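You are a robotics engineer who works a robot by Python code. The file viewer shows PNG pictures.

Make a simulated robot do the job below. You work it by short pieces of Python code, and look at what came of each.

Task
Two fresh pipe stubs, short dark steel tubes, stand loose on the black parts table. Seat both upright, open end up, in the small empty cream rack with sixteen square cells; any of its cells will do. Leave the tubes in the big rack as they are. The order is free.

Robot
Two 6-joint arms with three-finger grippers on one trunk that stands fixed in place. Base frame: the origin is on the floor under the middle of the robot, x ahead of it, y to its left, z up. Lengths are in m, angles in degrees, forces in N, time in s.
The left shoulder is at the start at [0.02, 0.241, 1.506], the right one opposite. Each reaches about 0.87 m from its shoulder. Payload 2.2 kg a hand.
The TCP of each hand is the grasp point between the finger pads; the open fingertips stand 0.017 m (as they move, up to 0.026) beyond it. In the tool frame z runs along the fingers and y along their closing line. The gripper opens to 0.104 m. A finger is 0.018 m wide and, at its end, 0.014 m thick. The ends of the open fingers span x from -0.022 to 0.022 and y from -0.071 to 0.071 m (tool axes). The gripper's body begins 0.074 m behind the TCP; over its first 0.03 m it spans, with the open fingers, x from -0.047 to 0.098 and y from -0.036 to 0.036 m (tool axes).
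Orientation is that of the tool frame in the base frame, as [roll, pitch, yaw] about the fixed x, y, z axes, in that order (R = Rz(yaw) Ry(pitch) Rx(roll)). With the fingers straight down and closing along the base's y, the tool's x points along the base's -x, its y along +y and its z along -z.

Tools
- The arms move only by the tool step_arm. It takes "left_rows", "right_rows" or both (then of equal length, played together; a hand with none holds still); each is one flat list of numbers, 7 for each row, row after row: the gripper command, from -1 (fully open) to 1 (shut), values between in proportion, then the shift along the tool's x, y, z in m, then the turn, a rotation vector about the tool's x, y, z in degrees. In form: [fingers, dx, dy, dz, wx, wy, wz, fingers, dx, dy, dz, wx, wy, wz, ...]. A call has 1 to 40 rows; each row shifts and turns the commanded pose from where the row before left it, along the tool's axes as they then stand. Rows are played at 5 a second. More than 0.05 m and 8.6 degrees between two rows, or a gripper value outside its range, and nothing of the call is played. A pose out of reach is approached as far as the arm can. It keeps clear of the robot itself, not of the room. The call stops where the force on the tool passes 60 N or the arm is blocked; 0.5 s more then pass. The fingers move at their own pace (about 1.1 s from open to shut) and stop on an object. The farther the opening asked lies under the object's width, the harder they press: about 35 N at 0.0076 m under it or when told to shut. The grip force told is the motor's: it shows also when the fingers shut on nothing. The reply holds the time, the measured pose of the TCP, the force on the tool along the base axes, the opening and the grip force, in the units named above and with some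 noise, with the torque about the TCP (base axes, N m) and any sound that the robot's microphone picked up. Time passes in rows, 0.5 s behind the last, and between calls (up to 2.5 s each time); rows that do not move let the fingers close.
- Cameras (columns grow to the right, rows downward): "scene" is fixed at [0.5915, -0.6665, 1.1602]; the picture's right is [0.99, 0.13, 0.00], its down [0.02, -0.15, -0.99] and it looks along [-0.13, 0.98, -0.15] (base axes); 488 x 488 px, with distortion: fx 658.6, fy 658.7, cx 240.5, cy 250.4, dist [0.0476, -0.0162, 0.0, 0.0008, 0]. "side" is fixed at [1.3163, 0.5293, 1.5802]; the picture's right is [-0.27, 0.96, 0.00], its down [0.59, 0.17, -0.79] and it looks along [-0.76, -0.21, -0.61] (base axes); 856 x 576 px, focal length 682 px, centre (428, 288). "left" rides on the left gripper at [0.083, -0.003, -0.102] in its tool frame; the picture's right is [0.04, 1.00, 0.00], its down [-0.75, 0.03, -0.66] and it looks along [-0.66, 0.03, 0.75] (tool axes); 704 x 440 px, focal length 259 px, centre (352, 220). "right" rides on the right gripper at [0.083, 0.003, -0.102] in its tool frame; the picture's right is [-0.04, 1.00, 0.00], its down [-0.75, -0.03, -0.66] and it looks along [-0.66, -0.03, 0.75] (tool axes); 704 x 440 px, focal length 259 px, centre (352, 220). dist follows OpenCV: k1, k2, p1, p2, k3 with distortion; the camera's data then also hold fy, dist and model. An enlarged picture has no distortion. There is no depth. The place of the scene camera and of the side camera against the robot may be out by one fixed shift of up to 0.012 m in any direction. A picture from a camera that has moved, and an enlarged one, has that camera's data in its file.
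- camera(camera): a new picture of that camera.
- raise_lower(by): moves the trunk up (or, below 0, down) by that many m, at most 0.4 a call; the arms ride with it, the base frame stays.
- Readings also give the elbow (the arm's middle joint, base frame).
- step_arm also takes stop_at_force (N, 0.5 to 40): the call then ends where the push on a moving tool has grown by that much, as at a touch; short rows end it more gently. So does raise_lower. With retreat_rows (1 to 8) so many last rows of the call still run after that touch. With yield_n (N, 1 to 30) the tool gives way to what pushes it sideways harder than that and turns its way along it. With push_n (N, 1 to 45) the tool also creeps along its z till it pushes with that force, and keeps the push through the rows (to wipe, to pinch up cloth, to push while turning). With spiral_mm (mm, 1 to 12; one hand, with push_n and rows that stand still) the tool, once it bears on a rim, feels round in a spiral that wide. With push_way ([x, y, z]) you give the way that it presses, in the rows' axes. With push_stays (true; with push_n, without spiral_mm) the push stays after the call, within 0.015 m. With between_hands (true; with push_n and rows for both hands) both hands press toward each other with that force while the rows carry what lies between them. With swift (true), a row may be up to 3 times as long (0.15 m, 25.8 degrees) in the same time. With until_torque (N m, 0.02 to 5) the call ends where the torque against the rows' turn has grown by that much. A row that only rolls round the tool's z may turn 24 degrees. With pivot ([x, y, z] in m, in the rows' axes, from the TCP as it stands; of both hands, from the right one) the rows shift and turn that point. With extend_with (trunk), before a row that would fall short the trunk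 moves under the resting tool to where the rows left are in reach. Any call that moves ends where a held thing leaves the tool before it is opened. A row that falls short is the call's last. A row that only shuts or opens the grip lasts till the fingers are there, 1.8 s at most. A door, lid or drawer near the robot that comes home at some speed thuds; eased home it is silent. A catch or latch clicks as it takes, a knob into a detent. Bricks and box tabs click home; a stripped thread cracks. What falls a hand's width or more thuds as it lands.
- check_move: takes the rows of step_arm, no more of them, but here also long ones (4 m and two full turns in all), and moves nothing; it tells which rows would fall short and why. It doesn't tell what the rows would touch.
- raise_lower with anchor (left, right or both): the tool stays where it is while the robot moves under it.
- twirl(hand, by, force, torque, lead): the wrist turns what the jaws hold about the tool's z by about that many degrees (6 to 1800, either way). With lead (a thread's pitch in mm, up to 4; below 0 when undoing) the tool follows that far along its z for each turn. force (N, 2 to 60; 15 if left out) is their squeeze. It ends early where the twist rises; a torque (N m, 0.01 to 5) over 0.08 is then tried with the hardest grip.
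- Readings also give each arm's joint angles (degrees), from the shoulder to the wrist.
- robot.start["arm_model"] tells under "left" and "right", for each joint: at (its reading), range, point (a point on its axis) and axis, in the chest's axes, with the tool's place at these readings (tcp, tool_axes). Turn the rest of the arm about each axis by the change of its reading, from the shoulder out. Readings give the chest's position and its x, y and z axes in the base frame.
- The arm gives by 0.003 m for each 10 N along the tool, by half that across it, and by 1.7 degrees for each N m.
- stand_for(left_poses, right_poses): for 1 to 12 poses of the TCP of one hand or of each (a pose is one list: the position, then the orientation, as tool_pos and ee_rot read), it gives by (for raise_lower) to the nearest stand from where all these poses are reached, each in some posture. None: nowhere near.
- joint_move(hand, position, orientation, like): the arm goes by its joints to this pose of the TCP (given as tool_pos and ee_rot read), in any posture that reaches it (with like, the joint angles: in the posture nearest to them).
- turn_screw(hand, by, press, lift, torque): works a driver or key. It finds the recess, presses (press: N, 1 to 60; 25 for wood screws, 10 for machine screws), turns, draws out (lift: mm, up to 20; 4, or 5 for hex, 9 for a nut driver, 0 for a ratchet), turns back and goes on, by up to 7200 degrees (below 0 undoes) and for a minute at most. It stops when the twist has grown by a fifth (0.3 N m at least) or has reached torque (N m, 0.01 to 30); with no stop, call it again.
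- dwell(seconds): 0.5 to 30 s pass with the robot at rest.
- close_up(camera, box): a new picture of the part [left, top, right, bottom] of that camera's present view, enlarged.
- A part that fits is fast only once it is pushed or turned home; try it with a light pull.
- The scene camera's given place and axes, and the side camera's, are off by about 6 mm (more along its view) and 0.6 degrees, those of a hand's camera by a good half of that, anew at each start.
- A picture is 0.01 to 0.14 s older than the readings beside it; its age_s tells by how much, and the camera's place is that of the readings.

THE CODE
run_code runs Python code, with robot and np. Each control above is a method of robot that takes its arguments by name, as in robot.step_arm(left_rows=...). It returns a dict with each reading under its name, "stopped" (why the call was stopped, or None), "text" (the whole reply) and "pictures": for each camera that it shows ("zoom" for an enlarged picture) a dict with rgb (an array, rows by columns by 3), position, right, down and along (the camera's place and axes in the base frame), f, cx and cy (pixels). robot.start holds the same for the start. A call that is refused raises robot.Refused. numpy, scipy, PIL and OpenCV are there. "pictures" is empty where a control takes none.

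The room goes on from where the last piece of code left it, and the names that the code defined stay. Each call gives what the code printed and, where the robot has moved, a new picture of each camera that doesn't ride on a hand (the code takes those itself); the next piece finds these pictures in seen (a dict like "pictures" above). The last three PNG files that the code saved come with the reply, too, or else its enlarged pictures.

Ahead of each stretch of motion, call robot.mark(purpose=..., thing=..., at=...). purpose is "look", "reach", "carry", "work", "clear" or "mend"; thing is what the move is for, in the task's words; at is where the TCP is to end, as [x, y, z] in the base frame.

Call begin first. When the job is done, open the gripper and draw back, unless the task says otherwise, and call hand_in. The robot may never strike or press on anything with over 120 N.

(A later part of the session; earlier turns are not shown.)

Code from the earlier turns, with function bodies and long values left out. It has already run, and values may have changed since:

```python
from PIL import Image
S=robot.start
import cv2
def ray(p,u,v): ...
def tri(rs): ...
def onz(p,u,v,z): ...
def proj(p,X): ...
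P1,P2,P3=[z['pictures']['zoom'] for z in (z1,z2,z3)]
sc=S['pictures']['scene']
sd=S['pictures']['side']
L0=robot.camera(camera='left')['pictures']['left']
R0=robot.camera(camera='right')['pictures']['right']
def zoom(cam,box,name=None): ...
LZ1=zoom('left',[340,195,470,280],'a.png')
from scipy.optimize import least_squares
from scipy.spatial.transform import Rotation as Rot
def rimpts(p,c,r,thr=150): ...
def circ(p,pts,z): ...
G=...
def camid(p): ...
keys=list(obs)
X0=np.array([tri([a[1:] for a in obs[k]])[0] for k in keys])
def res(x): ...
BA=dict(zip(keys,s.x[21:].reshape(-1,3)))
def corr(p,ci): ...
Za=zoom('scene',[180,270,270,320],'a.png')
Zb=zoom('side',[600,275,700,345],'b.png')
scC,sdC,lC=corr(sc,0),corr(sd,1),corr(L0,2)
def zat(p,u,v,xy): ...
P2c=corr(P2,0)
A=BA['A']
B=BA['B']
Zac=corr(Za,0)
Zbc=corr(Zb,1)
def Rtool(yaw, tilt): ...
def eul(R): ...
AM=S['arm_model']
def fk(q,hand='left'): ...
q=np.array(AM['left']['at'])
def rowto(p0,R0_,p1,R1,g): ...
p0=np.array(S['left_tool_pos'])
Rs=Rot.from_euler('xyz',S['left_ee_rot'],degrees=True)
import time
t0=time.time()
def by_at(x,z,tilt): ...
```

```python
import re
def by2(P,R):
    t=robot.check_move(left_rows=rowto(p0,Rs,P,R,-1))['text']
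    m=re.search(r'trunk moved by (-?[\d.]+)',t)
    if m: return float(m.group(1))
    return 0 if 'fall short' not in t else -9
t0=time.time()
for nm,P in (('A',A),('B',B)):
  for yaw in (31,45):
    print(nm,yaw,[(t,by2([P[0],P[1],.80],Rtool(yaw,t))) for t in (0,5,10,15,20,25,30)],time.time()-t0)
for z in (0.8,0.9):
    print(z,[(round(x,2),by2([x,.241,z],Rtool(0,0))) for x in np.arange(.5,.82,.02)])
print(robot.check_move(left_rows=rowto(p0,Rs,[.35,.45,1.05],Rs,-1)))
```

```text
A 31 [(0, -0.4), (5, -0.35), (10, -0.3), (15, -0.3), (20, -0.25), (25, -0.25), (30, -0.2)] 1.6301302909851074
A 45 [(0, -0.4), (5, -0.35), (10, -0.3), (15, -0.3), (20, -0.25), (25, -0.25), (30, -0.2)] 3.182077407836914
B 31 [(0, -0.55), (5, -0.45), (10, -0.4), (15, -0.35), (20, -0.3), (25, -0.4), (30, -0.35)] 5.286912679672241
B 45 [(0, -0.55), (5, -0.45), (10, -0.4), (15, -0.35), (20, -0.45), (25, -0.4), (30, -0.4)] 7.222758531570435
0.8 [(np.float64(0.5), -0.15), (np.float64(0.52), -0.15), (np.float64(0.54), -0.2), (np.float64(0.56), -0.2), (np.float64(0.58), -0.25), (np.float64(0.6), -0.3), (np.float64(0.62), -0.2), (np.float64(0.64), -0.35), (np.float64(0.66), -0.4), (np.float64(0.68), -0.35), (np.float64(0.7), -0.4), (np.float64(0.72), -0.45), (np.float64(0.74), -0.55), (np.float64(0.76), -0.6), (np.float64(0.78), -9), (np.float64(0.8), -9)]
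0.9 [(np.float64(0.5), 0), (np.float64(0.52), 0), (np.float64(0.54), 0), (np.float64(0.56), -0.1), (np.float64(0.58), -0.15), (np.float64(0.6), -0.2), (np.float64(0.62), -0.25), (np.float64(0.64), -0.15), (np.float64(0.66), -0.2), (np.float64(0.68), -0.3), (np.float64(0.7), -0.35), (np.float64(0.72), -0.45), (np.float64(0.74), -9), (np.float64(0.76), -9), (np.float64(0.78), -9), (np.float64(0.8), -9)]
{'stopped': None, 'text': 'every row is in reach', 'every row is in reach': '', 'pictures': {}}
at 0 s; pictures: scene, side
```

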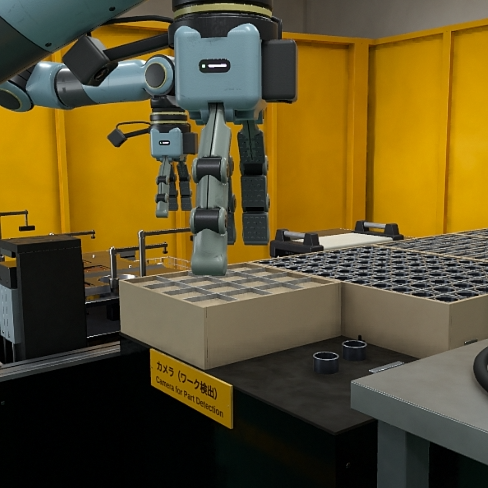

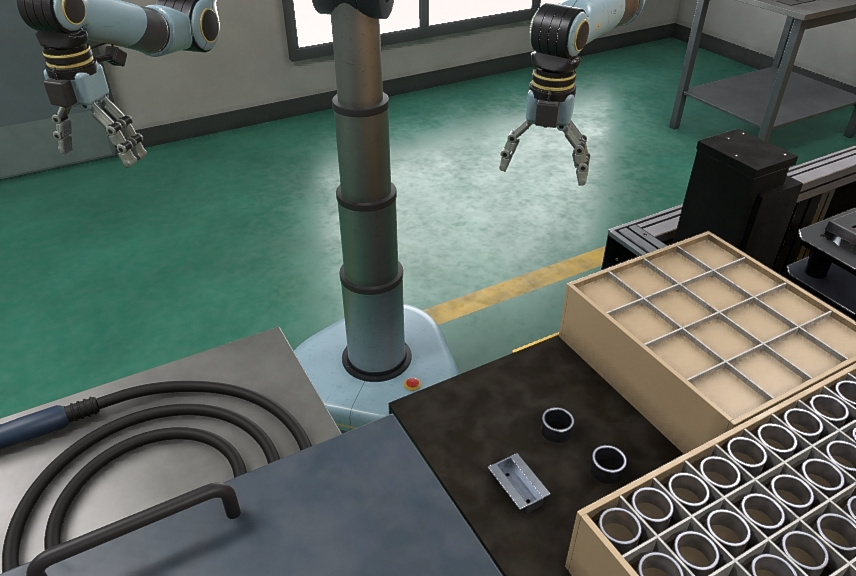

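```python
idx=[0,1,3,4,5,6]
def ik(P,R,cp,cR,q0):
    def full(x):
        q=np.zeros(7);q[idx]=x;return q
    def f(x):
        t,r,_=fk(full(x));return np.r_[cR.apply(t)+cp-P,0.3*((cR*r).inv()*R).as_rotvec()]
    s_=least_squares(f,np.array(q0)[idx]);q=full(s_.x)
    return q,np.linalg.norm(s_.fun),cR.apply(fk(q)[2][3])+cp
gi=np.array([k for k in BA if isinstance(k,tuple) and k!=(0,0)],float);gp=np.array([BA[k] for k in BA if isinstance(k,tuple) and k!=(0,0)])
M=np.linalg.lstsq(np.c_[gi,np.ones(len(gi))],gp,rcond=None)[0];print(M,np.linalg.norm(M[:2],axis=1))
cell=lambda i,j:np.array([i+.5,j+.5,1])@M
q0=AM['left']['at']
for lab,cp,cR in (('0',np.array([0,0,1.506]),Rot.identity()),('-.4',np.array([.035,0,1.106]),Rot.from_euler('y',5,degrees=True))):
    print(lab)
    for nm,P,R in [('start',p0,Rs),('mid1',[.48,.49,1.02],Rtool(45,10)),('mid2',[.50,.49,0.98],Rtool(45,12)),('mid3',[.53,.50,0.97],Rtool(45,15)),('mid4',[.5,.49,.94],Rtool(45,15)),
       ('A0',[A[0],A[1],.8],Rtool(45,0)),('A10',[A[0],A[1],.8],Rtool(45,10)),('B12',[B[0],B[1],.8],Rtool(40,12)),('B15',[B[0],B[1],.8],Rtool(45,15)),('Bup',[B[0],B[1],.95],Rtool(45,15))]+[
       (f'c{i}{j}t{t}',[*cell(i,j)[:2],.95],Rtool(45,t)) for i,j in ((0,0),(1,0),(2,0),(1,1),(2,1)) for t in (0,12)]:
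        q,e,el=ik(np.array(P),R,cp,cR,q0 if lab=='0' else [60,40,0,60,40,-90,0])
        print(nm,np.round(q).astype(int),round(e,4),el)
```

```text
[[ 0.0621  0.0616  0.0007]
 [-0.0576  0.0581  0.0001]
 [ 0.3505  0.5137  0.8803]] [0.0875 0.0818]
0
start [-13  54   0 114  52 -92  19] 0.0 [0.0036 0.5173 1.3011]
mid1 [ 18  29   0  75  22 -87  38] 0.0 [0.1405 0.409  1.2308]
mid2 [ 21  25   0  64  17 -78  35] 0.0 [0.1613 0.3877 1.2286]
mid3 [ 27  23   0  53  13 -71  33] 0.0 [0.1913 0.3769 1.2402]
mid4 [ 21  23   0  57  13 -68  35] 0.0 [0.1621 0.3749 1.2226]
A0 [ 41  21   0  11  18 -45  20] 0.1224 [0.2542 0.3624 1.285 ]
A10 [ 40  20   0  11  13 -37  24] 0.1034 [0.2507 0.3561 1.2781]
B12 [ 42  24   0  11  17 -35  15] 0.1622 [0.251  0.3784 1.2911]
B15 [ 41  23   0  11  14 -33  22] 0.1579 [0.2507 0.3759 1.2892]
Bup [ 52  26   0  11  12 -45  20] 0.0791 [0.2798 0.392  1.3383]
c00t0 [  4  42   0  67  44 -77  30] 0.0 [0.0657 0.4725 1.2552]
c00t12 [ -6  43   0  78  37 -66  39] 0.0 [0.0258 0.4771 1.2554]
c10t0 [ 32  38   0  27  34 -70   9] 0.0 [0.1902 0.4529 1.2947]
c10t12 [ 15  40   0  51  35 -64  22] 0.0 [0.1183 0.4617 1.2608]
c20t0 [ 46  38   0  11  28 -60   3] 0.0589 [0.2332 0.4539 1.3397]
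c20t12 [ 44  38   0  11  28 -50   4] 0.0289 [0.2296 0.4503 1.3308]
c11t0 [ 32  44   0  19  40 -66  -1] 0.0 [0.176  0.4789 1.3122]
c11t12 [  9  47   0  49  46 -59  16] 0.0 [0.0864 0.4921 1.2799]
c21t0 [ 41  44   0  11  35 -60  -3] 0.063 [0.205  0.4794 1.3404]
c21t12 [ 39  43   0  11  37 -49  -4] 0.0333 [0.2    0.477  1.3316]
-.4
start [  49   77    0  122  109 -133   45] 0.0 [0.1301 0.5755 1.0707]
mid1 [  56   44    0   99   40 -141   46] 0.0 [0.2661 0.4788 0.9725]
mid2 [  51   42    0   99   36 -134   45] 0.0 [0.2579 0.472  0.9496]
mid3 [  52   39    0   94   27 -129   39] 0.0 [0.2708 0.4569 0.9454]
mid4 [  43   44    0  103   37 -127   47] 0.0 [0.2298 0.4797 0.9283]
A0 [  53   33    0   59   23 -110   28] 0.0 [0.2882 0.4269 0.9325]
A10 [  45   34    0   72   22 -105   32] 0.0 [0.2602 0.4324 0.9051]
B12 [ 66  33   0  32  13 -86  12] 0.0 [0.3217 0.4285 0.994 ]
B15 [ 62  33   0  40  13 -87  19] 0.0 [0.3122 0.4289 0.9741]
Bup [  76   34    0   43    7 -102   16] 0.0 [0.3332 0.4328 1.0389]
c00t0 [  15   90    0   98   92 -104   53] 0.0369 [0.0845 0.5842 1.11  ]
c00t12 [  16   90    0  105   83 -101   59] 0.0597 [0.0845 0.5842 1.1102]
c10t0 [  35   72    0   82   68 -118   37] 0.0 [0.1354 0.5666 1.0261]
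c10t12 [ 14  90   0  92  82 -92  46] 0.012 [0.0846 0.5842 1.1095]
c20t0 [  66   53    0   50   26 -119    9] 0.0 [0.2501 0.5153 1.0322]
c20t12 [  50   61    0   69   42 -111   21] 0.0 [0.1949 0.5402 1.007 ]
c11t0 [  16   90    0   74   87 -102   29] 0.0164 [0.0845 0.5842 1.1102]
c11t12 [ 16  90   0  78  82 -96  32] 0.0491 [0.0844 0.5842 1.1103]
c21t0 [  65   61    0   45   29 -116    2] 0.0 [0.2139 0.541  1.0467]
c21t12 [-11 107   0  65 107 -71  22] 0.0 [0.1115 0.5698 1.1906]
at 0 s; pictures: none, as the robot has not moved
```

```python
Zr=corr(zoom('side',[10,0,240,175]),1)
im=Zr['rgb'].copy()
cp0=np.array(S['chest position'])
t,r,pts=fk(AM['right']['at'],'right')
for p in list(pts)+[t]:
    u=proj(Zr,p+cp0);d=(p+cp0-Zr['position'])@Zr['along']
    cv2.circle(im,tuple(int(a) for a in u),3,(255,0,0),-1);cv2.circle(im,tuple(int(a) for a in u),int(0.045*Zr['f']/d),(255,0,0),1)
Image.fromarray(im).save('a.png')
Zl=corr(zoom('scene',[0,30,220,250]),0)
im=Zl['rgb'].copy()
t,r,pts=fk(AM['left']['at'],'left')
for p in list(pts)+[t]:
    u=proj(Zl,p+cp0);d=(p+cp0-Zl['position'])@Zl['along']
    cv2.circle(im,tuple(int(a) for a in u),2,(255,0,0),-1);cv2.circle(im,tuple(int(a) for a in u),int(0.045*Zl['f']/d),(255,0,0),1)
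Image.fromarray(im).resize((976,976),Image.LANCZOS).save('b.png')
e1=M[0]/np.linalg.norm(M[0]);e1[2]=0;e2=np.array([-e1[1],e1[0],0]);C0=BA[(0,0)]
def rackd(P):
    d=np.atleast_2d(P)-C0;a=d@e1;b=d@e2
    return np.sqrt(np.maximum(-a,0)**2+np.maximum(-b,0)**2+np.maximum(d[:,2],0)**2)
def armclear(q,cp,cR):
    pts=cR.apply(fk(q)[2])+cp;ax=pts[5]-pts[4];ax/=np.linalg.norm(ax)
    seg=np.linspace(pts[4]-0.05*ax,pts[5],15)
    return min(rackd(seg).min()-0.045,rackd(pts[3])[0]-0.065)
def chest(h):
    return np.array([np.interp(-h,[0,.2,.35,.4,.6],[0,.01,.027,.035,.08]),0,1.506+h]),Rot.from_euler('y',-h*12,degrees=True)
for h in (-.25,-.3,-.33,-.36,-.4):
    cp,cR=chest(h);print(h)
    for nm,P,R in [('mid',[.53,.5,.96],Rtool(35,5)),('A0',[A[0],A[1],.8],Rtool(35,0)),('A8',[A[0],A[1],.8],Rtool(35,8)),('A0up',[A[0],A[1],.94],Rtool(35,0)),('A8up',[A[0],A[1],.94],Rtool(35,8)),
       ('B15',[B[0],B[1],.8],Rtool(35,15)),('B20',[B[0],B[1],.8],Rtool(35,20))]+[
       (f'c{i}{j}t{t}z{z}',[*cell(i,j)[:2],z],Rtool(45,t)) for i,j in ((1,0),(2,0),(2,1),(3,0)) for t,z in ((5,.94),(18,.91))]:
        q,e,el=ik(np.array(P),R,cp,cR,[60,40,0,60,40,-90,0])
        print('  ',nm,np.round(q).astype(int),round(e,4),round(armclear(q,cp,cR),3))
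```

```text
-0.25
   mid [  39   35    0   79   29 -113   27] 0.0 0.14
   A0 [ 60  26   0  17  14 -77   9] 0.0 0.141
   A8 [ 44  27   0  44  18 -81  16] 0.0 0.099
   A0up [  55   31    0   50   19 -105   15] 0.0 0.164
   A8up [  47   32    0   63   21 -102   19] 0.0 0.144
   B15 [ 62  29   0  11  13 -56   6] 0.0283 0.121
   B20 [ 61  29   0  11  13 -52   6] 0.0161 0.115
   c10t5z0.94 [ 14  66   0  82  61 -94  37] 0.0 0.2
   c10t18z0.91 [-37 106   0  92  84 -39  63] 0.0 0.183
   c20t5z0.94 [ 45  51   0  50  35 -97  14] 0.0 0.176
   c20t18z0.91 [ 26  55   0  66  42 -82  25] 0.0 0.156
   c21t5z0.94 [ 40  59   0  46  43 -93   8] 0.0 0.193
   c21t18z0.91 [ 15  66   0  63  56 -74  22] 0.0 0.182
   c30t5z0.94 [ 73  45   0  11  14 -77   1] 0.04 0.226
   c30t18z0.91 [ 68  45   0  11  17 -64   1] 0.0079 0.184
-0.3
   mid [  44   37    0   83   31 -120   28] 0.0 0.11
   A0 [ 52  29   0  41  19 -92  14] 0.0 0.088
   A8 [ 43  30   0  55  20 -90  18] 0.0 0.066
   A0up [  57   32    0   55   20 -112   16] 0.0 0.132
   A8up [  50   33    0   67   22 -109   20] 0.0 0.113
   B15 [ 67  30   0  11  12 -62   5] 0.0098 0.12
   B20 [ 60  31   0  23  14 -63   8] 0.0 0.105
   c10t5z0.94 [ 15  72   0  85  68 -96  40] 0.0 0.191
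   c10t18z0.91 [-12  90   0  95  73 -64  55] 0.0068 0.182
   c20t5z0.94 [  47   53    0   55   36 -103   15] 0.0 0.146
   c20t18z0.91 [ 27  60   0  71  46 -87  27] 0.0 0.136
   c21t5z0.94 [ 41  62   0  51  45 -99  10] 0.0 0.166
   c21t18z0.91 [-37 107   0  68 113 -42  26] 0.0 0.183
   c30t5z0.94 [ 80  46   0  11  10 -82   0] 0.032 0.22
   c30t18z0.91 [ 66  47   0  22  19 -75   3] 0.0 0.171
-0.33
   mid [  47   38    0   84   31 -124   28] 0.0 0.093
   A0 [ 51  30   0  47  20 -98  15] 0.0 0.066
   A8 [ 43  31   0  60  22 -95  19] 0.0 0.048
   A0up [  60   32    0   58   20 -116   16] 0.0 0.115
   A8up [  53   34    0   69   22 -113   20] 0.0 0.096
   B15 [ 71  31   0  11  11 -66   5] 0.0003 0.119
   B20 [ 56  32   0  35  16 -72  10] 0.0 0.071
   c10t5z0.94 [-16 104   0  86 102 -68  43] 0.0 0.223
   c10t18z0.91 [ -7  90   0  95  75 -70  54] 0.0154 0.182
   c20t5z0.94 [  49   55    0   56   37 -107   16] 0.0 0.128
   c20t18z0.91 [ 29  62   0  73  48 -90  28] 0.0 0.123
   c21t5z0.94 [  43   64    0   53   46 -102   10] 0.0 0.149
   c21t18z0.91 [-25 102   0  70 102 -51  29] 0.0 0.183
   c30t5z0.94 [ 84  47   0  11   8 -85  -1] 0.0286 0.207
   c30t18z0.91 [ 65  48   0  30  20 -81   4] 0.0 0.143
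-0.36
   mid [  50   38    0   85   32 -127   29] 0.0 0.075
   A0 [  51   31    0   53   21 -103   16] 0.0 0.045
   A8 [  44   33    0   65   23 -100   20] 0.0 0.03
   A0up [  62   33    0   59   19 -120   16] 0.0 0.098
   A8up [  56   35    0   70   22 -117   20] 0.0 0.08
   B15 [ 63  32   0  30  14 -78   8] 0.0 0.073
   B20 [ 55  33   0  43  17 -78  11] 0.0 0.046
   c10t5z0.94 [ -7 101   0  87  98 -76  43] 0.0 0.223
   c10t18z0.91 [ -1  90   0  95  76 -76  52] 0.0221 0.183
   c20t5z0.94 [  52   55    0   58   36 -111   15] 0.0 0.112
   c20t18z0.91 [ 31  64   0  75  49 -93  29] 0.0 0.109
   c21t5z0.94 [  47   65    0   54   45 -106   10] 0.0 0.132
   c21t18z0.91 [-11  96   0  72  92 -62  30] 0.0 0.183
   c30t5z0.94 [ 88  47   0  11   5 -88  -1] 0.0261 0.194
   c30t18z0.91 [ 66  49   0  34  20 -86   5] 0.0 0.121
-0.4
   mid [  55   38    0   85   32 -132   28] 0.0 0.05
   A0 [  52   33    0   59   23 -110   18] 0.0 0.02
   A8 [  46   34    0   70   25 -106   22] 0.0 0.008
   A0up [  66   33    0   61   19 -125   16] 0.0 0.074
   A8up [  60   35    0   72   22 -122   19] 0.0 0.057
   B15 [ 61  34   0  41  16 -86   9] 0.0 0.036
   B20 [ 55  35   0  50  18 -85  12] 0.0 0.016
   c10t5z0.94 [  3  98   0  88  95 -85  43] 0.0 0.223
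   c10t18z0.91 [  6  90   0  95  77 -83  51] 0.0284 0.182
   c20t5z0.94 [  57   56    0   59   34 -115   15] 0.0 0.086
   c20t18z0.91 [ 34  67   0  77  51 -98  29] 0.0 0.089
   c21t5z0.94 [  52   66    0   55   43 -111    9] 0.0 0.108
   c21t18z0.91 [  6  90   0  72  81 -76  28] 0.0038 0.18
   c30t5z0.94 [ 93  47   0  11   1 -92  -2] 0.0237 0.177
   c30t18z0.91 [ 68  51   0  38  20 -91   5] 0.0 0.095
at 0 s; pictures: a.png, b.png
```

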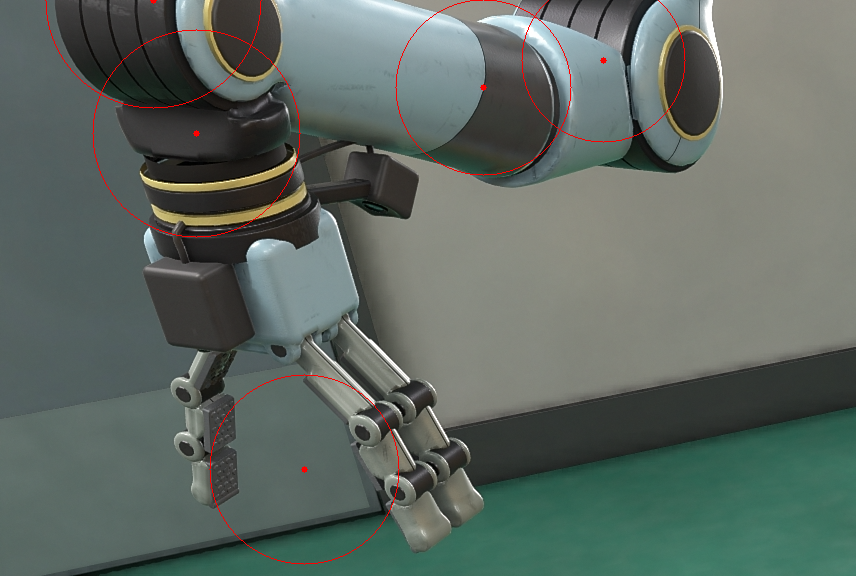

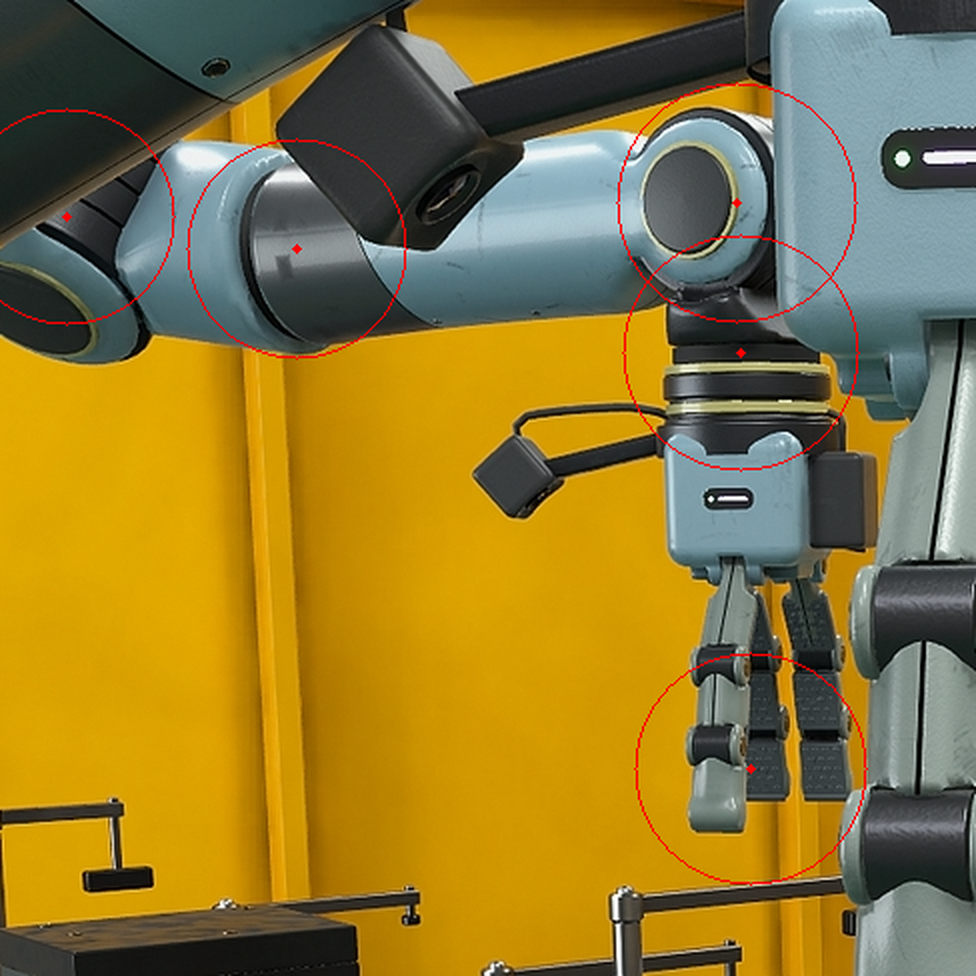

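```python
from scipy.spatial.transform import Slerp
def follow(wps,cp,cR,q,n=5,show=True):
    for (Pa,Ra),(Pb,Rb) in zip(wps[:-1],wps[1:]):
        sl=Slerp([0,1],Rot.concatenate([Ra,Rb]))
        for u in np.linspace(0,1,n+1)[1:]:
            P=np.array(Pa)*(1-u)+np.array(Pb)*u
            q,e,el=ik(P,sl(u),cp,cR,q)
            if show:print('  ',np.round(P,3),np.round(q).astype(int),round(e,4),round(armclear(q,cp,cR),3))
    return q
cp,cR=chest(-.33)
for mid,Rm in (([.53,.52,.915],Rtool(45,18)),([.515,.5,.90],Rtool(45,12))):
    print(ik(np.array(mid),Rm,*chest(0),q0)[:2],ik(np.array(mid),Rm,cp,cR,[60,40,0,60,40,-90,0])[:2])
RB=Rtool(45,18);RA=Rtool(45,8)
for P,R,c in((B,RB,cell(2,1)),(B,RB,cell(2,0)),(A,RA,cell(2,1)),(A,RA,cell(2,0))):
    print('--')
    follow([([P[0],P[1],.8],R),([P[0],P[1],.8],R),([P[0]-.02,P[1]+.02,.935],R),([c[0],c[1],.94],R),([c[0],c[1],.91],R)],cp,cR,[60,40,0,60,40,-90,0],n=3)
```

```text
(array([ 32.4316,  21.9444,   0.    ,  34.0499,  10.0859, -53.6919,
        30.3083]), np.float64(2.1630598609338057e-07)) (array([  34.6058,   40.3425,    0.    ,   92.5397,   27.5081, -109.5337,
         40.8024]), np.float64(4.0261659259343865e-07))
(array([ 33.7521,  21.1366,   0.    ,  30.348 ,  12.8734, -56.4195,
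        28.1658]), np.float64(1.1253701996599819e-06)) (array([  33.6544,   39.5141,    0.    ,   92.7802,   31.0432, -113.3072,
         42.6497]), np.float64(7.965555361706582e-07))
--
   [0.633 0.612 0.8  ] [ 61  31   0  28  10 -71  19] 0.0 0.09
   [0.633 0.612 0.8  ] [ 61  31   0  28  10 -71  19] 0.0 0.09
   [0.633 0.612 0.8  ] [ 61  31   0  28  10 -71  19] 0.0 0.09
   [0.627 0.618 0.845] [ 59  33   0  39  12 -81  20] 0.0 0.091
   [0.62  0.625 0.89 ] [ 59  35   0  45  14 -88  20] 0.0 0.102
   [0.613 0.632 0.935] [ 62  37   0  48  14 -93  19] 0.0 0.118
   [0.549 0.673 0.937] [ 50  47   0  61  27 -97  20] 0.0 0.108
   [0.484 0.714 0.938] [ 36  61   0  68  44 -94  23] 0.0 0.129
   [0.419 0.755 0.94 ] [ 12  80   0  71  70 -79  27] 0.0 0.198
   [0.419 0.755 0.93 ] [ 12  79   0  71  70 -78  27] 0.0 0.191
   [0.419 0.755 0.92 ] [ 11  79   0  71  69 -77  27] 0.0 0.183
   [0.419 0.755 0.91 ] [ 11  78   0  70  68 -76  27] 0.0 0.175
--
   [0.633 0.612 0.8  ] [ 61  31   0  28  10 -71  19] 0.0 0.09
   [0.633 0.612 0.8  ] [ 61  31   0  28  10 -71  19] 0.0 0.09
   [0.633 0.612 0.8  ] [ 61  31   0  28  10 -71  19] 0.0 0.09
   [0.627 0.618 0.845] [ 59  33   0  39  12 -81  20] 0.0 0.091
   [0.62  0.625 0.89 ] [ 59  35   0  45  14 -88  20] 0.0 0.102
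   [0.613 0.632 0.935] [ 62  37   0  48  14 -93  19] 0.0 0.118
   [0.568 0.653 0.937] [ 52  44   0  60  23 -97  21] 0.0 0.106
   [0.522 0.675 0.938] [ 43  52   0  68  34 -98  24] 0.0 0.11
   [0.477 0.697 0.94 ] [ 32  63   0  74  48 -94  28] 0.0 0.135
   [0.477 0.697 0.93 ] [ 30  63   0  74  48 -93  28] 0.0 0.131
   [0.477 0.697 0.92 ] [ 29  62   0  74  48 -91  28] 0.0 0.128
   [0.477 0.697 0.91 ] [ 29  62   0  73  48 -90  28] 0.0 0.123
--
   [0.578 0.53  0.8  ] [ 44  31   0  60  20 -96  29] 0.0 0.05
   [0.578 0.53  0.8  ] [ 44  31   0  60  20 -96  29] 0.0 0.05
   [0.578 0.53  0.8  ] [ 44  31   0  60  20 -96  29] 0.0 0.05
   [0.572 0.537 0.845] [  45   33    0   65   22 -102   30] 0.0 0.061
   [0.565 0.544 0.89 ] [  47   36    0   69   24 -108   30] 0.0 0.075
   [0.558 0.55  0.935] [  50   38    0   71   25 -113   30] 0.0 0.091
   [0.512 0.619 0.937] [  45   49    0   71   36 -110   28] 0.0 0.104
   [0.466 0.687 0.938] [  40   59    0   67   45 -104   23] 0.0 0.128
   [0.419 0.755 0.94 ] [ 37  66   0  58  51 -99  14] 0.0 0.153
   [0.419 0.755 0.93 ] [ 36  66   0  58  51 -98  14] 0.0 0.15
   [0.419 0.755 0.92 ] [ 35  66   0  57  52 -96  14] 0.0 0.146
   [0.419 0.755 0.91 ] [ 34  66   0  57  52 -95  14] 0.0 0.141
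--
   [0.578 0.53  0.8  ] [ 44  31   0  60  20 -96  29] 0.0 0.05
   [0.578 0.53  0.8  ] [ 44  31   0  60  20 -96  29] 0.0 0.05
   [0.578 0.53  0.8  ] [ 44  31   0  60  20 -96  29] 0.0 0.05
   [0.572 0.537 0.845] [  45   33    0   65   22 -102   30] 0.0 0.061
   [0.565 0.544 0.89 ] [  47   36    0   69   24 -108   30] 0.0 0.075
   [0.558 0.55  0.935] [  50   38    0   71   25 -113   30] 0.0 0.091
   [0.531 0.599 0.937] [  48   45    0   70   31 -111   27] 0.0 0.1
   [0.504 0.648 0.938] [  46   51    0   67   36 -108   24] 0.0 0.112
   [0.477 0.697 0.94 ] [  45   56    0   61   40 -104   18] 0.0 0.127
   [0.477 0.697 0.93 ] [  44   56    0   61   40 -103   19] 0.0 0.123
   [0.477 0.697 0.92 ] [  43   56    0   61   40 -102   19] 0.0 0.119
   [0.477 0.697 0.91 ] [  42   56    0   60   41 -101   19] 0.0 0.115
at 0 s; pictures: none, as the robot has not moved
```

```python
F0l=zoom('left',[190,160,270,260]);F0r=zoom('left',[440,150,540,260])
F0s=zoom('scene',[135,150,215,230]);F0d=zoom('side',[485,110,605,195])
def gcmd(w): return float(np.clip(1-2*w/0.104,-1,1))
def pose(r): return np.array(r['left_tool_pos']),Rot.from_euler('xyz',r['left_ee_rot'],degrees=True)
cur=dict(p=p0.copy(),R=Rs,g=-1.0)
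def plan(pts,R1=None,g1=None,step=0.03,ease=True,nmin=2,smooth=True):
    P=np.array([cur['p']]+[np.array(p,float) for p in pts])
    if smooth and len(P)>2:
        for _ in range(3):
            Q=[P[0]]
            for a,b in zip(P[:-1],P[1:]):Q+=[.75*a+.25*b,.25*a+.75*b]
            P=np.array(Q+[P[-1]])
    sarc=np.r_[0,np.cumsum(np.linalg.norm(np.diff(P,axis=0),axis=1))]
    R1=cur['R'] if R1 is None else R1;g1=cur['g'] if g1 is None else g1
    ang=np.degrees((cur['R'].inv()*R1).magnitude())
    k=1.5 if ease else 1
    n=int(max(nmin,np.ceil(k*sarc[-1]/step),np.ceil(k*ang/7)))
    sl=Slerp([0,1],Rot.concatenate([cur['R'],R1]))
    rows=[];pp,RR=cur['p'],cur['R'];path=[]
    for i in range(1,n+1):
        u=i/n
        if ease:u=u*u*(3-2*u)
        p=np.array([np.interp(u*sarc[-1],sarc,P[:,j]) for j in range(3)]);R=sl(u)
        rows+=rowto(pp,RR,p,R,g1);pp,RR=p,R;path.append(p)
    return rows,dict(p=pp,R=RR,g=g1),np.array(path)
def show(r):
    print({k:r[k] for k in r if k.startswith('left') or k in('stopped','time_s','chest position','chest axes','right_tool_pos','right_ft_force')})
    for l in r['text'].split('\n'):
        if not l.startswith(('left','right','chest','time','trunk')):print('>>',l)
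def go(pl,**kw):
    rows,end,_=pl
    c=robot.check_move(left_rows=rows)['text']
    if 'every row is in reach' not in c:
        print('NOT MOVED',c);return None
    r=robot.step_arm(left_rows=rows,**kw);show(r)
    if r['stopped']:
        p,R=pose(r);cur.update(p=p,R=R,g=end['g'])
    else:cur.update(end)
    return r
mid=[.525,.505,.90]
print(ik(np.array(mid),Rtool(45,14),*chest(0),q0)[:2],ik(np.array(mid),Rtool(45,14),cp,cR,[60,40,0,60,40,-90,0])[:2])
pl=plan([mid],Rtool(45,14),gcmd(0.076),step=0.04)
robot.mark(purpose='reach',thing='nearer pipe stub',at=[float(A[0]),float(A[1]),0.80])
r=go(pl)
if r:
    L1=robot.camera(camera='left')['pictures']['left'];Image.fromarray(L1['rgb']).resize((1408,880),Image.LANCZOS).save('l.png');r1=r
```

```text
(array([ 36.5972,  20.7529,   0.    ,  25.1856,  11.1023, -52.2328,
        28.0399]), np.float64(4.2281598239630265e-09)) (array([  34.4263,   38.6442,    0.    ,   91.5898,   28.438 , -111.5645,
         41.2921]), np.float64(4.7178623668988676e-07))
{'stopped': None, 'time_s': 2.8, 'left_tool_pos': [0.5256, 0.5045, 0.901], 'left_ee_rot': [180.0, 14.0, -135.2], 'left_ft_force': [-0.3, 0.0, 0.5], 'left_wrist_torque': [0.0, -0.03, -0.01], 'left_opening': 0.0765, 'left_grip_force': 0.1, 'left_joint angles': [36.1, 20.8, 0.0, 26.5, 11.2, -53.1, 28.0], 'left_elbow': [0.2337, 0.3639, 1.2652], 'right_tool_pos': [0.5157, -0.2416, 1.1171], 'right_ft_force': [0.8, 1.1, -0.1], "left joints allow a turn about the tool's z of": [200.0, -140.0], 'chest position': [0.0006, -0.0, 1.5063], 'chest axes': [[1.0, 0.0, -0.0008], [0.0, 1.0, -0.0001], [0.0008, 0.0001, 1.0]]}
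at 3 s; pictures: scene, side, l.png
```

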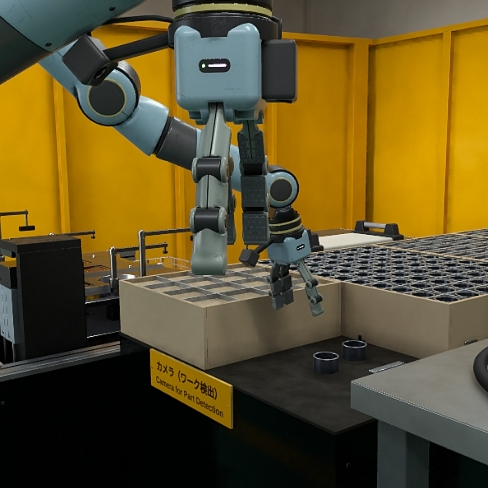

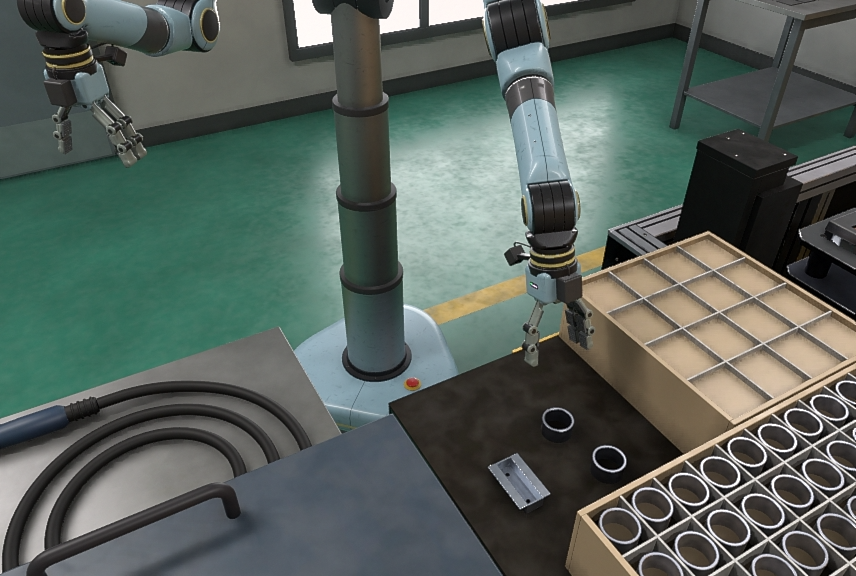

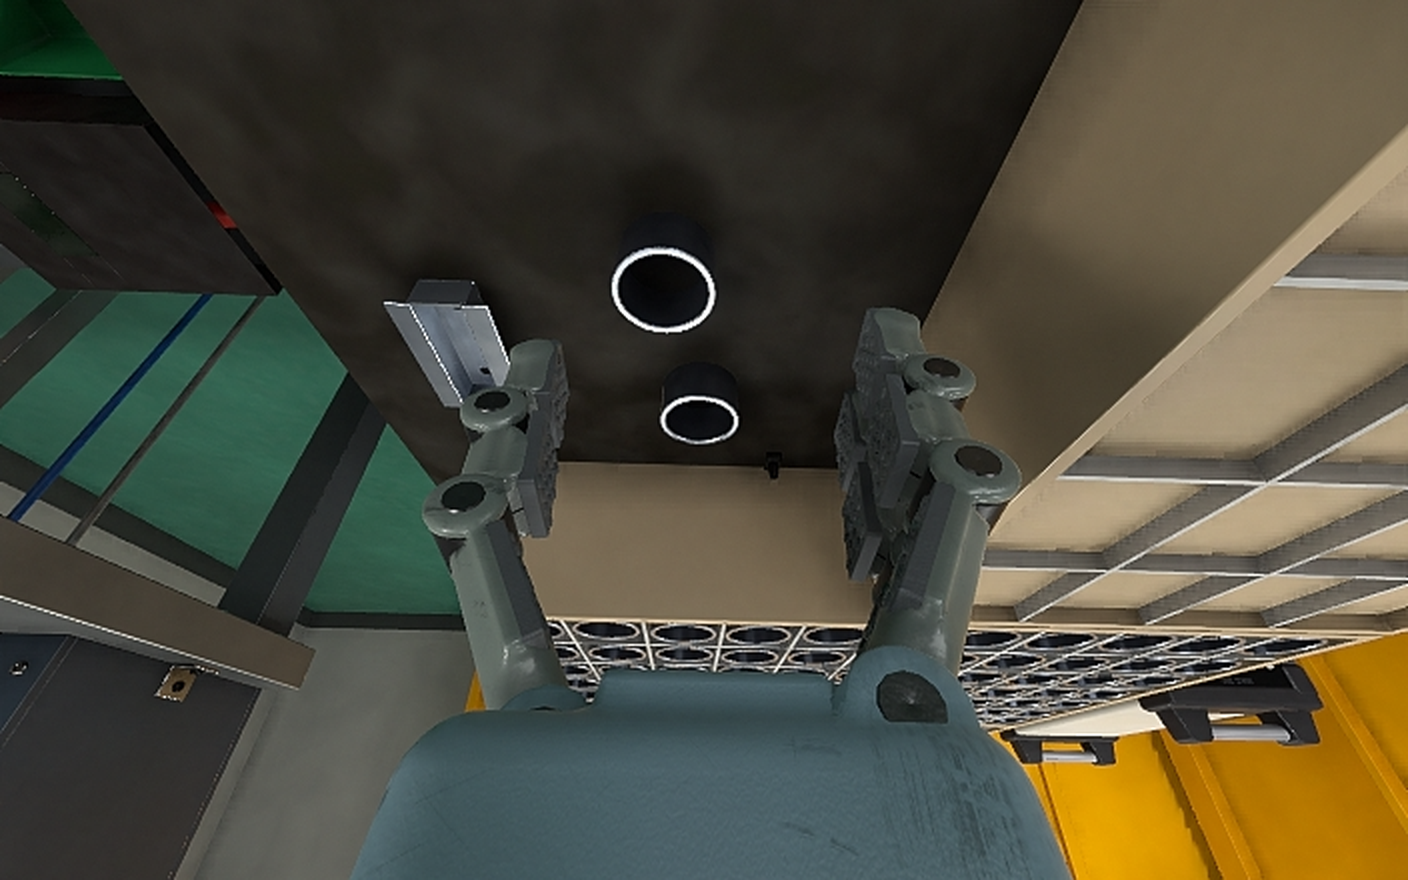

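```python
L1z=zoom('left',[265,100,425,230],'a.png')
L1g=zoom('left',[500,190,704,320])
F1s=zoom('scene',[255,270,375,385],'b.png');F1d=zoom('side',[490,300,640,400],'c.png')
r=robot.raise_lower(by=-0.33,anchor='left');show(r);r2=r
print(r['right_elbow'],r['right_ee_rot'])
```

```text
{'stopped': None, 'time_s': 9.0, 'left_tool_pos': [0.525, 0.5061, 0.9025], 'left_ee_rot': [180.0, 14.0, -135.2], 'left_ft_force': [-0.3, 0.0, 0.1], 'left_wrist_torque': [-0.02, -0.01, -0.01], 'left_opening': 0.0765, 'left_grip_force': 0.1, 'left_joint angles': [35.9, 37.7, 0.0, 90.2, 27.2, -111.6, 40.2], 'left_elbow': [0.2064, 0.4507, 0.9626], 'right_tool_pos': [0.5069, -0.2411, 0.7564], 'right_ft_force': [0.9, -0.8, -0.4], 'chest position': [0.0195, -0.0004, 1.1766], 'chest axes': [[0.9974, 0.0, -0.0725], [0.0, 1.0, -0.0001], [0.0725, 0.0001, 0.9974]]}
[0.2156, -0.2423, 0.881] [179.9, -3.5, 179.9]
at 9 s; pictures: scene, side, a.png, b.png, c.png
```

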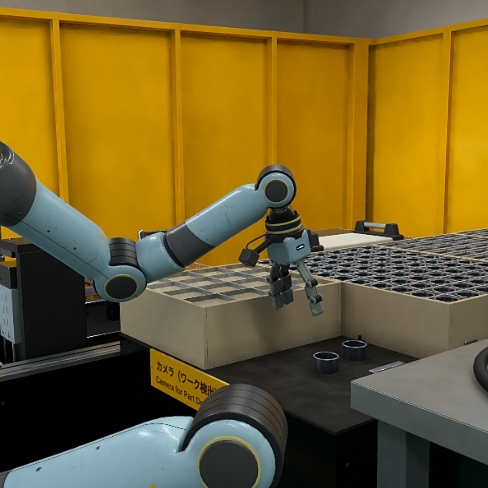

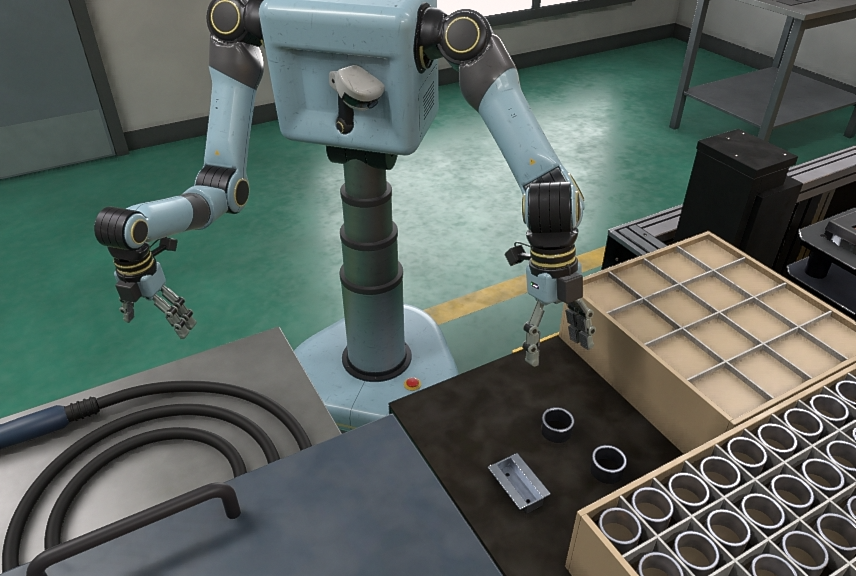

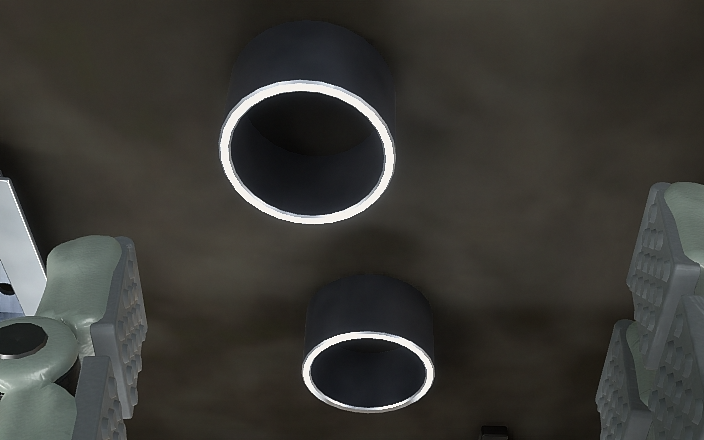

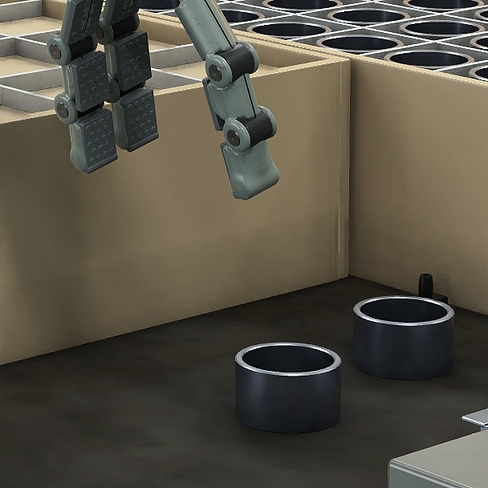

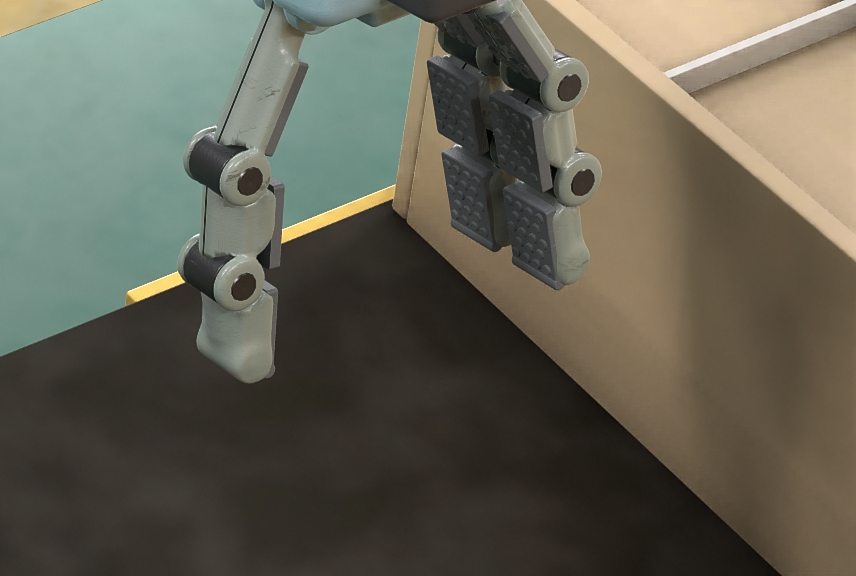

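```python
tp1,tR1=pose(r1)
def rimray(p,c,r,z=0.788,thr=125):
    a,rr=circ(p,rimpts(p,c,r,thr),z)
    o=p['position'];d=np.array([a[0],a[1],z])-o;n=np.linalg.norm(d)
    return o,d/n,a[2]/n
O=[] # (key,cam,origin,dir,toolR,sigma)
RAD=[]
for k,v in G.items():
    for a in v:O.append((k,camid(a[0]),*ray(*a),Rs,[.0006,.0006,.002][camid(a[0])]))
for nm,lst in dict(A=[(P1,(379,162),72,1,Rs),(P2,(137,226),62,0,Rs),(LZ1,(290,152),70,2,Rs),(L1z,(307,152),96,2,tR1)],B=[(P1,(590,324),76,1,Rs),(P2,(263,173),60,0,Rs),(LZ1,(465,256),66,2,Rs),(L1z,(368,372),74,2,tR1)]).items():
    for p,c,rr,ci,R in lst:
        o,d,ar=rimray(p,c,rr);O.append((nm,ci,o,d,R,[.0005,.0005,.0015][ci]));RAD.append((nm,ci,o,ar,R))
for k,u,v in (((2,1),1268/2,482/2),((3,1),1103/2,570/2),((3,2),1255/2,575/2)):
    O.append((k,2,*ray(L1,u,v),tR1,.004))
w=0.0765/2
T=[((.0215,w,.0235),tp1,tR1,1,*ray(F1d,452,225)),((-.0215,w,.0235),tp1,tR1,1,*ray(F1d,556,289)),
   ((.0215,w,.0235),tp1,tR1,0,*ray(F1s,87,172)),((-.0215,w,.0235),tp1,tR1,0,*ray(F1s,159,137)),
   ((.0215,w,.0235),tp1,tR1,2,*ray(L1z,652,185)),((.0085,-w,.0235),tp1,tR1,2,*ray(L1z,131,238))]
def cam(x,ci,o,d,R):
    c=x[:18].reshape(3,6)[ci]
    if ci==2:return o+R.apply(c[:3]),Rot.from_rotvec(R.apply(c[3:])).apply(d)
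    return o+c[:3]+x[18:21],Rot.from_rotvec(c[3:]).apply(d)
def res2(x):
    X=dict(zip(keys,x[22:].reshape(-1,3)));r=[];c=x[:18].reshape(3,6)
    for k,ci,o,d,R,sg in O:
        o2,d2=cam(x,ci,o,d,R);v=X[k]-o2;r+=list((v/np.linalg.norm(v)-d2)/sg)
    for k,ci,o,ar,R in RAD:
        o2,_=cam(x,ci,o,o,R);r.append((np.linalg.norm(X[k]-o2)*ar-x[21])/0.0002)
    for t,tp,tR,ci,o,d in T:
        o2,d2=cam(x,ci,o,d,tR);r+=list(np.cross(tp+tR.apply(t)-o2,d2)/0.001)
    for ci in range(3):
        k=1 if ci<2 else .55
        r+=list(c[ci,:3]/(0.005*k))+list(c[ci,3:]/(np.radians(.45)*k))
    return np.array(r+list(x[18:21]/0.005))
def solve():
    global s2,BB
    s2=least_squares(res2,np.r_[np.zeros(21),.0223,X0.ravel()],loss='soft_l1',f_scale=2)
    BB=dict(zip(keys,s2.x[22:].reshape(-1,3)))
    print(s2.cost,s2.x[:18].reshape(3,6),s2.x[18:22])
    for k in BB:print(k,BB[k])
solve()
def corr2(p,ci,R=None):
    q=dict(p)
    for a in('right','down','along'):q['position'],q[a]=cam(s2.x,ci,p['position'],p[a],R)
    return q
for t,tp,tR,ci,o,d in T:
    o2,d2=cam(s2.x,ci,o,d,tR);print(ci,np.linalg.norm(np.cross(tp+tR.apply(t)-o2,d2)))
```

```text
31.767369971638928 [[ 0.0005 -0.0007  0.0031 -0.0018  0.013   0.0085]
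 [-0.0001 -0.0013  0.0022  0.0022  0.0035  0.0031]
 [-0.0011 -0.003   0.0029  0.0019  0.004   0.0004]] [ 0.0004 -0.002   0.0059  0.0225]
(1, 1) [0.3541 0.6301 0.8777]
(2, 1) [0.4167 0.6923 0.8775]
(3, 1) [0.4785 0.7537 0.8778]
(1, 2) [0.2973 0.6882 0.8779]
(2, 2) [0.3593 0.7499 0.8782]
(3, 2) [0.4215 0.812  0.8785]
(1, 3) [0.2383 0.7471 0.8768]
(2, 3) [0.3005 0.8081 0.878 ]
(0, 0) [0.3537 0.5032 0.8803]
bot [0.3514 0.5023 0.7582]
A [0.5776 0.527  0.7857]
B [0.6322 0.6085 0.7857]
1 0.0012462452038573622
1 0.0014213171469643
0 0.0013231366876539277
0 0.0003468743951601898
2 0.0007930526017328208
2 0.0037672859488786974
at 9 s; pictures: none, as the robot has not moved
```

```python
cp=np.array(r2['chest position']);cR=Rot.from_matrix(np.array(r2['chest axes']).T)
p,R=pose(r2);cur.update(p=p,R=Rtool(45,14))
A=BB['A'];B=BB['B'];RA=Rtool(45,8)
def grasp(top,R,overlap): return np.array(top)-[0,0,overlap/2]-R.apply([0,0,0.0257-overlap/2/abs(R.apply([0,0,1])[2])])
gA=grasp(A,RA,0.013);print(gA)
robot.mark(purpose='reach',thing='nearer pipe stub',at=[float(a) for a in gA])
r=go(plan([gA+[-.008,-.004,.06],gA+[0,0,0.027]],RA,step=0.03));r3=r
L3z=zoom('left',[255,115,455,240],'a.png')
F3s=zoom('scene',[285,300,375,385]);Image.fromarray(F3s['rgb']).resize((976,976),Image.LANCZOS).save('b.png');F3d=zoom('side',[490,355,640,455],'c.png')
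```

```text
[0.5757 0.5251 0.7981]
{'stopped': None, 'time_s': 10.5, 'left_tool_pos': [0.5773, 0.5238, 0.8227], 'left_ee_rot': [-180.0, 7.9, -135.2], 'left_ft_force': [0.2, -0.1, 0.4], 'left_wrist_torque': [0.02, -0.01, 0.0], 'left_opening': 0.0765, 'left_grip_force': 0.0, 'left_joint angles': [45.3, 30.4, 0.0, 62.1, 19.5, -99.4, 29.8], 'left_elbow': [0.2566, 0.413, 0.9693], 'right_tool_pos': [0.5068, -0.2411, 0.7563], 'right_ft_force': [0.1, 0.2, 0.7], "left joints allow a turn about the tool's z of": [200.0, -140.0], 'chest position': [0.0195, -0.0005, 1.1766], 'chest axes': [[0.9974, 0.0, -0.0724], [0.0, 1.0, -0.0001], [0.0724, 0.0001, 0.9974]]}
at 11 s; pictures: scene, side, a.png, b.png, c.png
```

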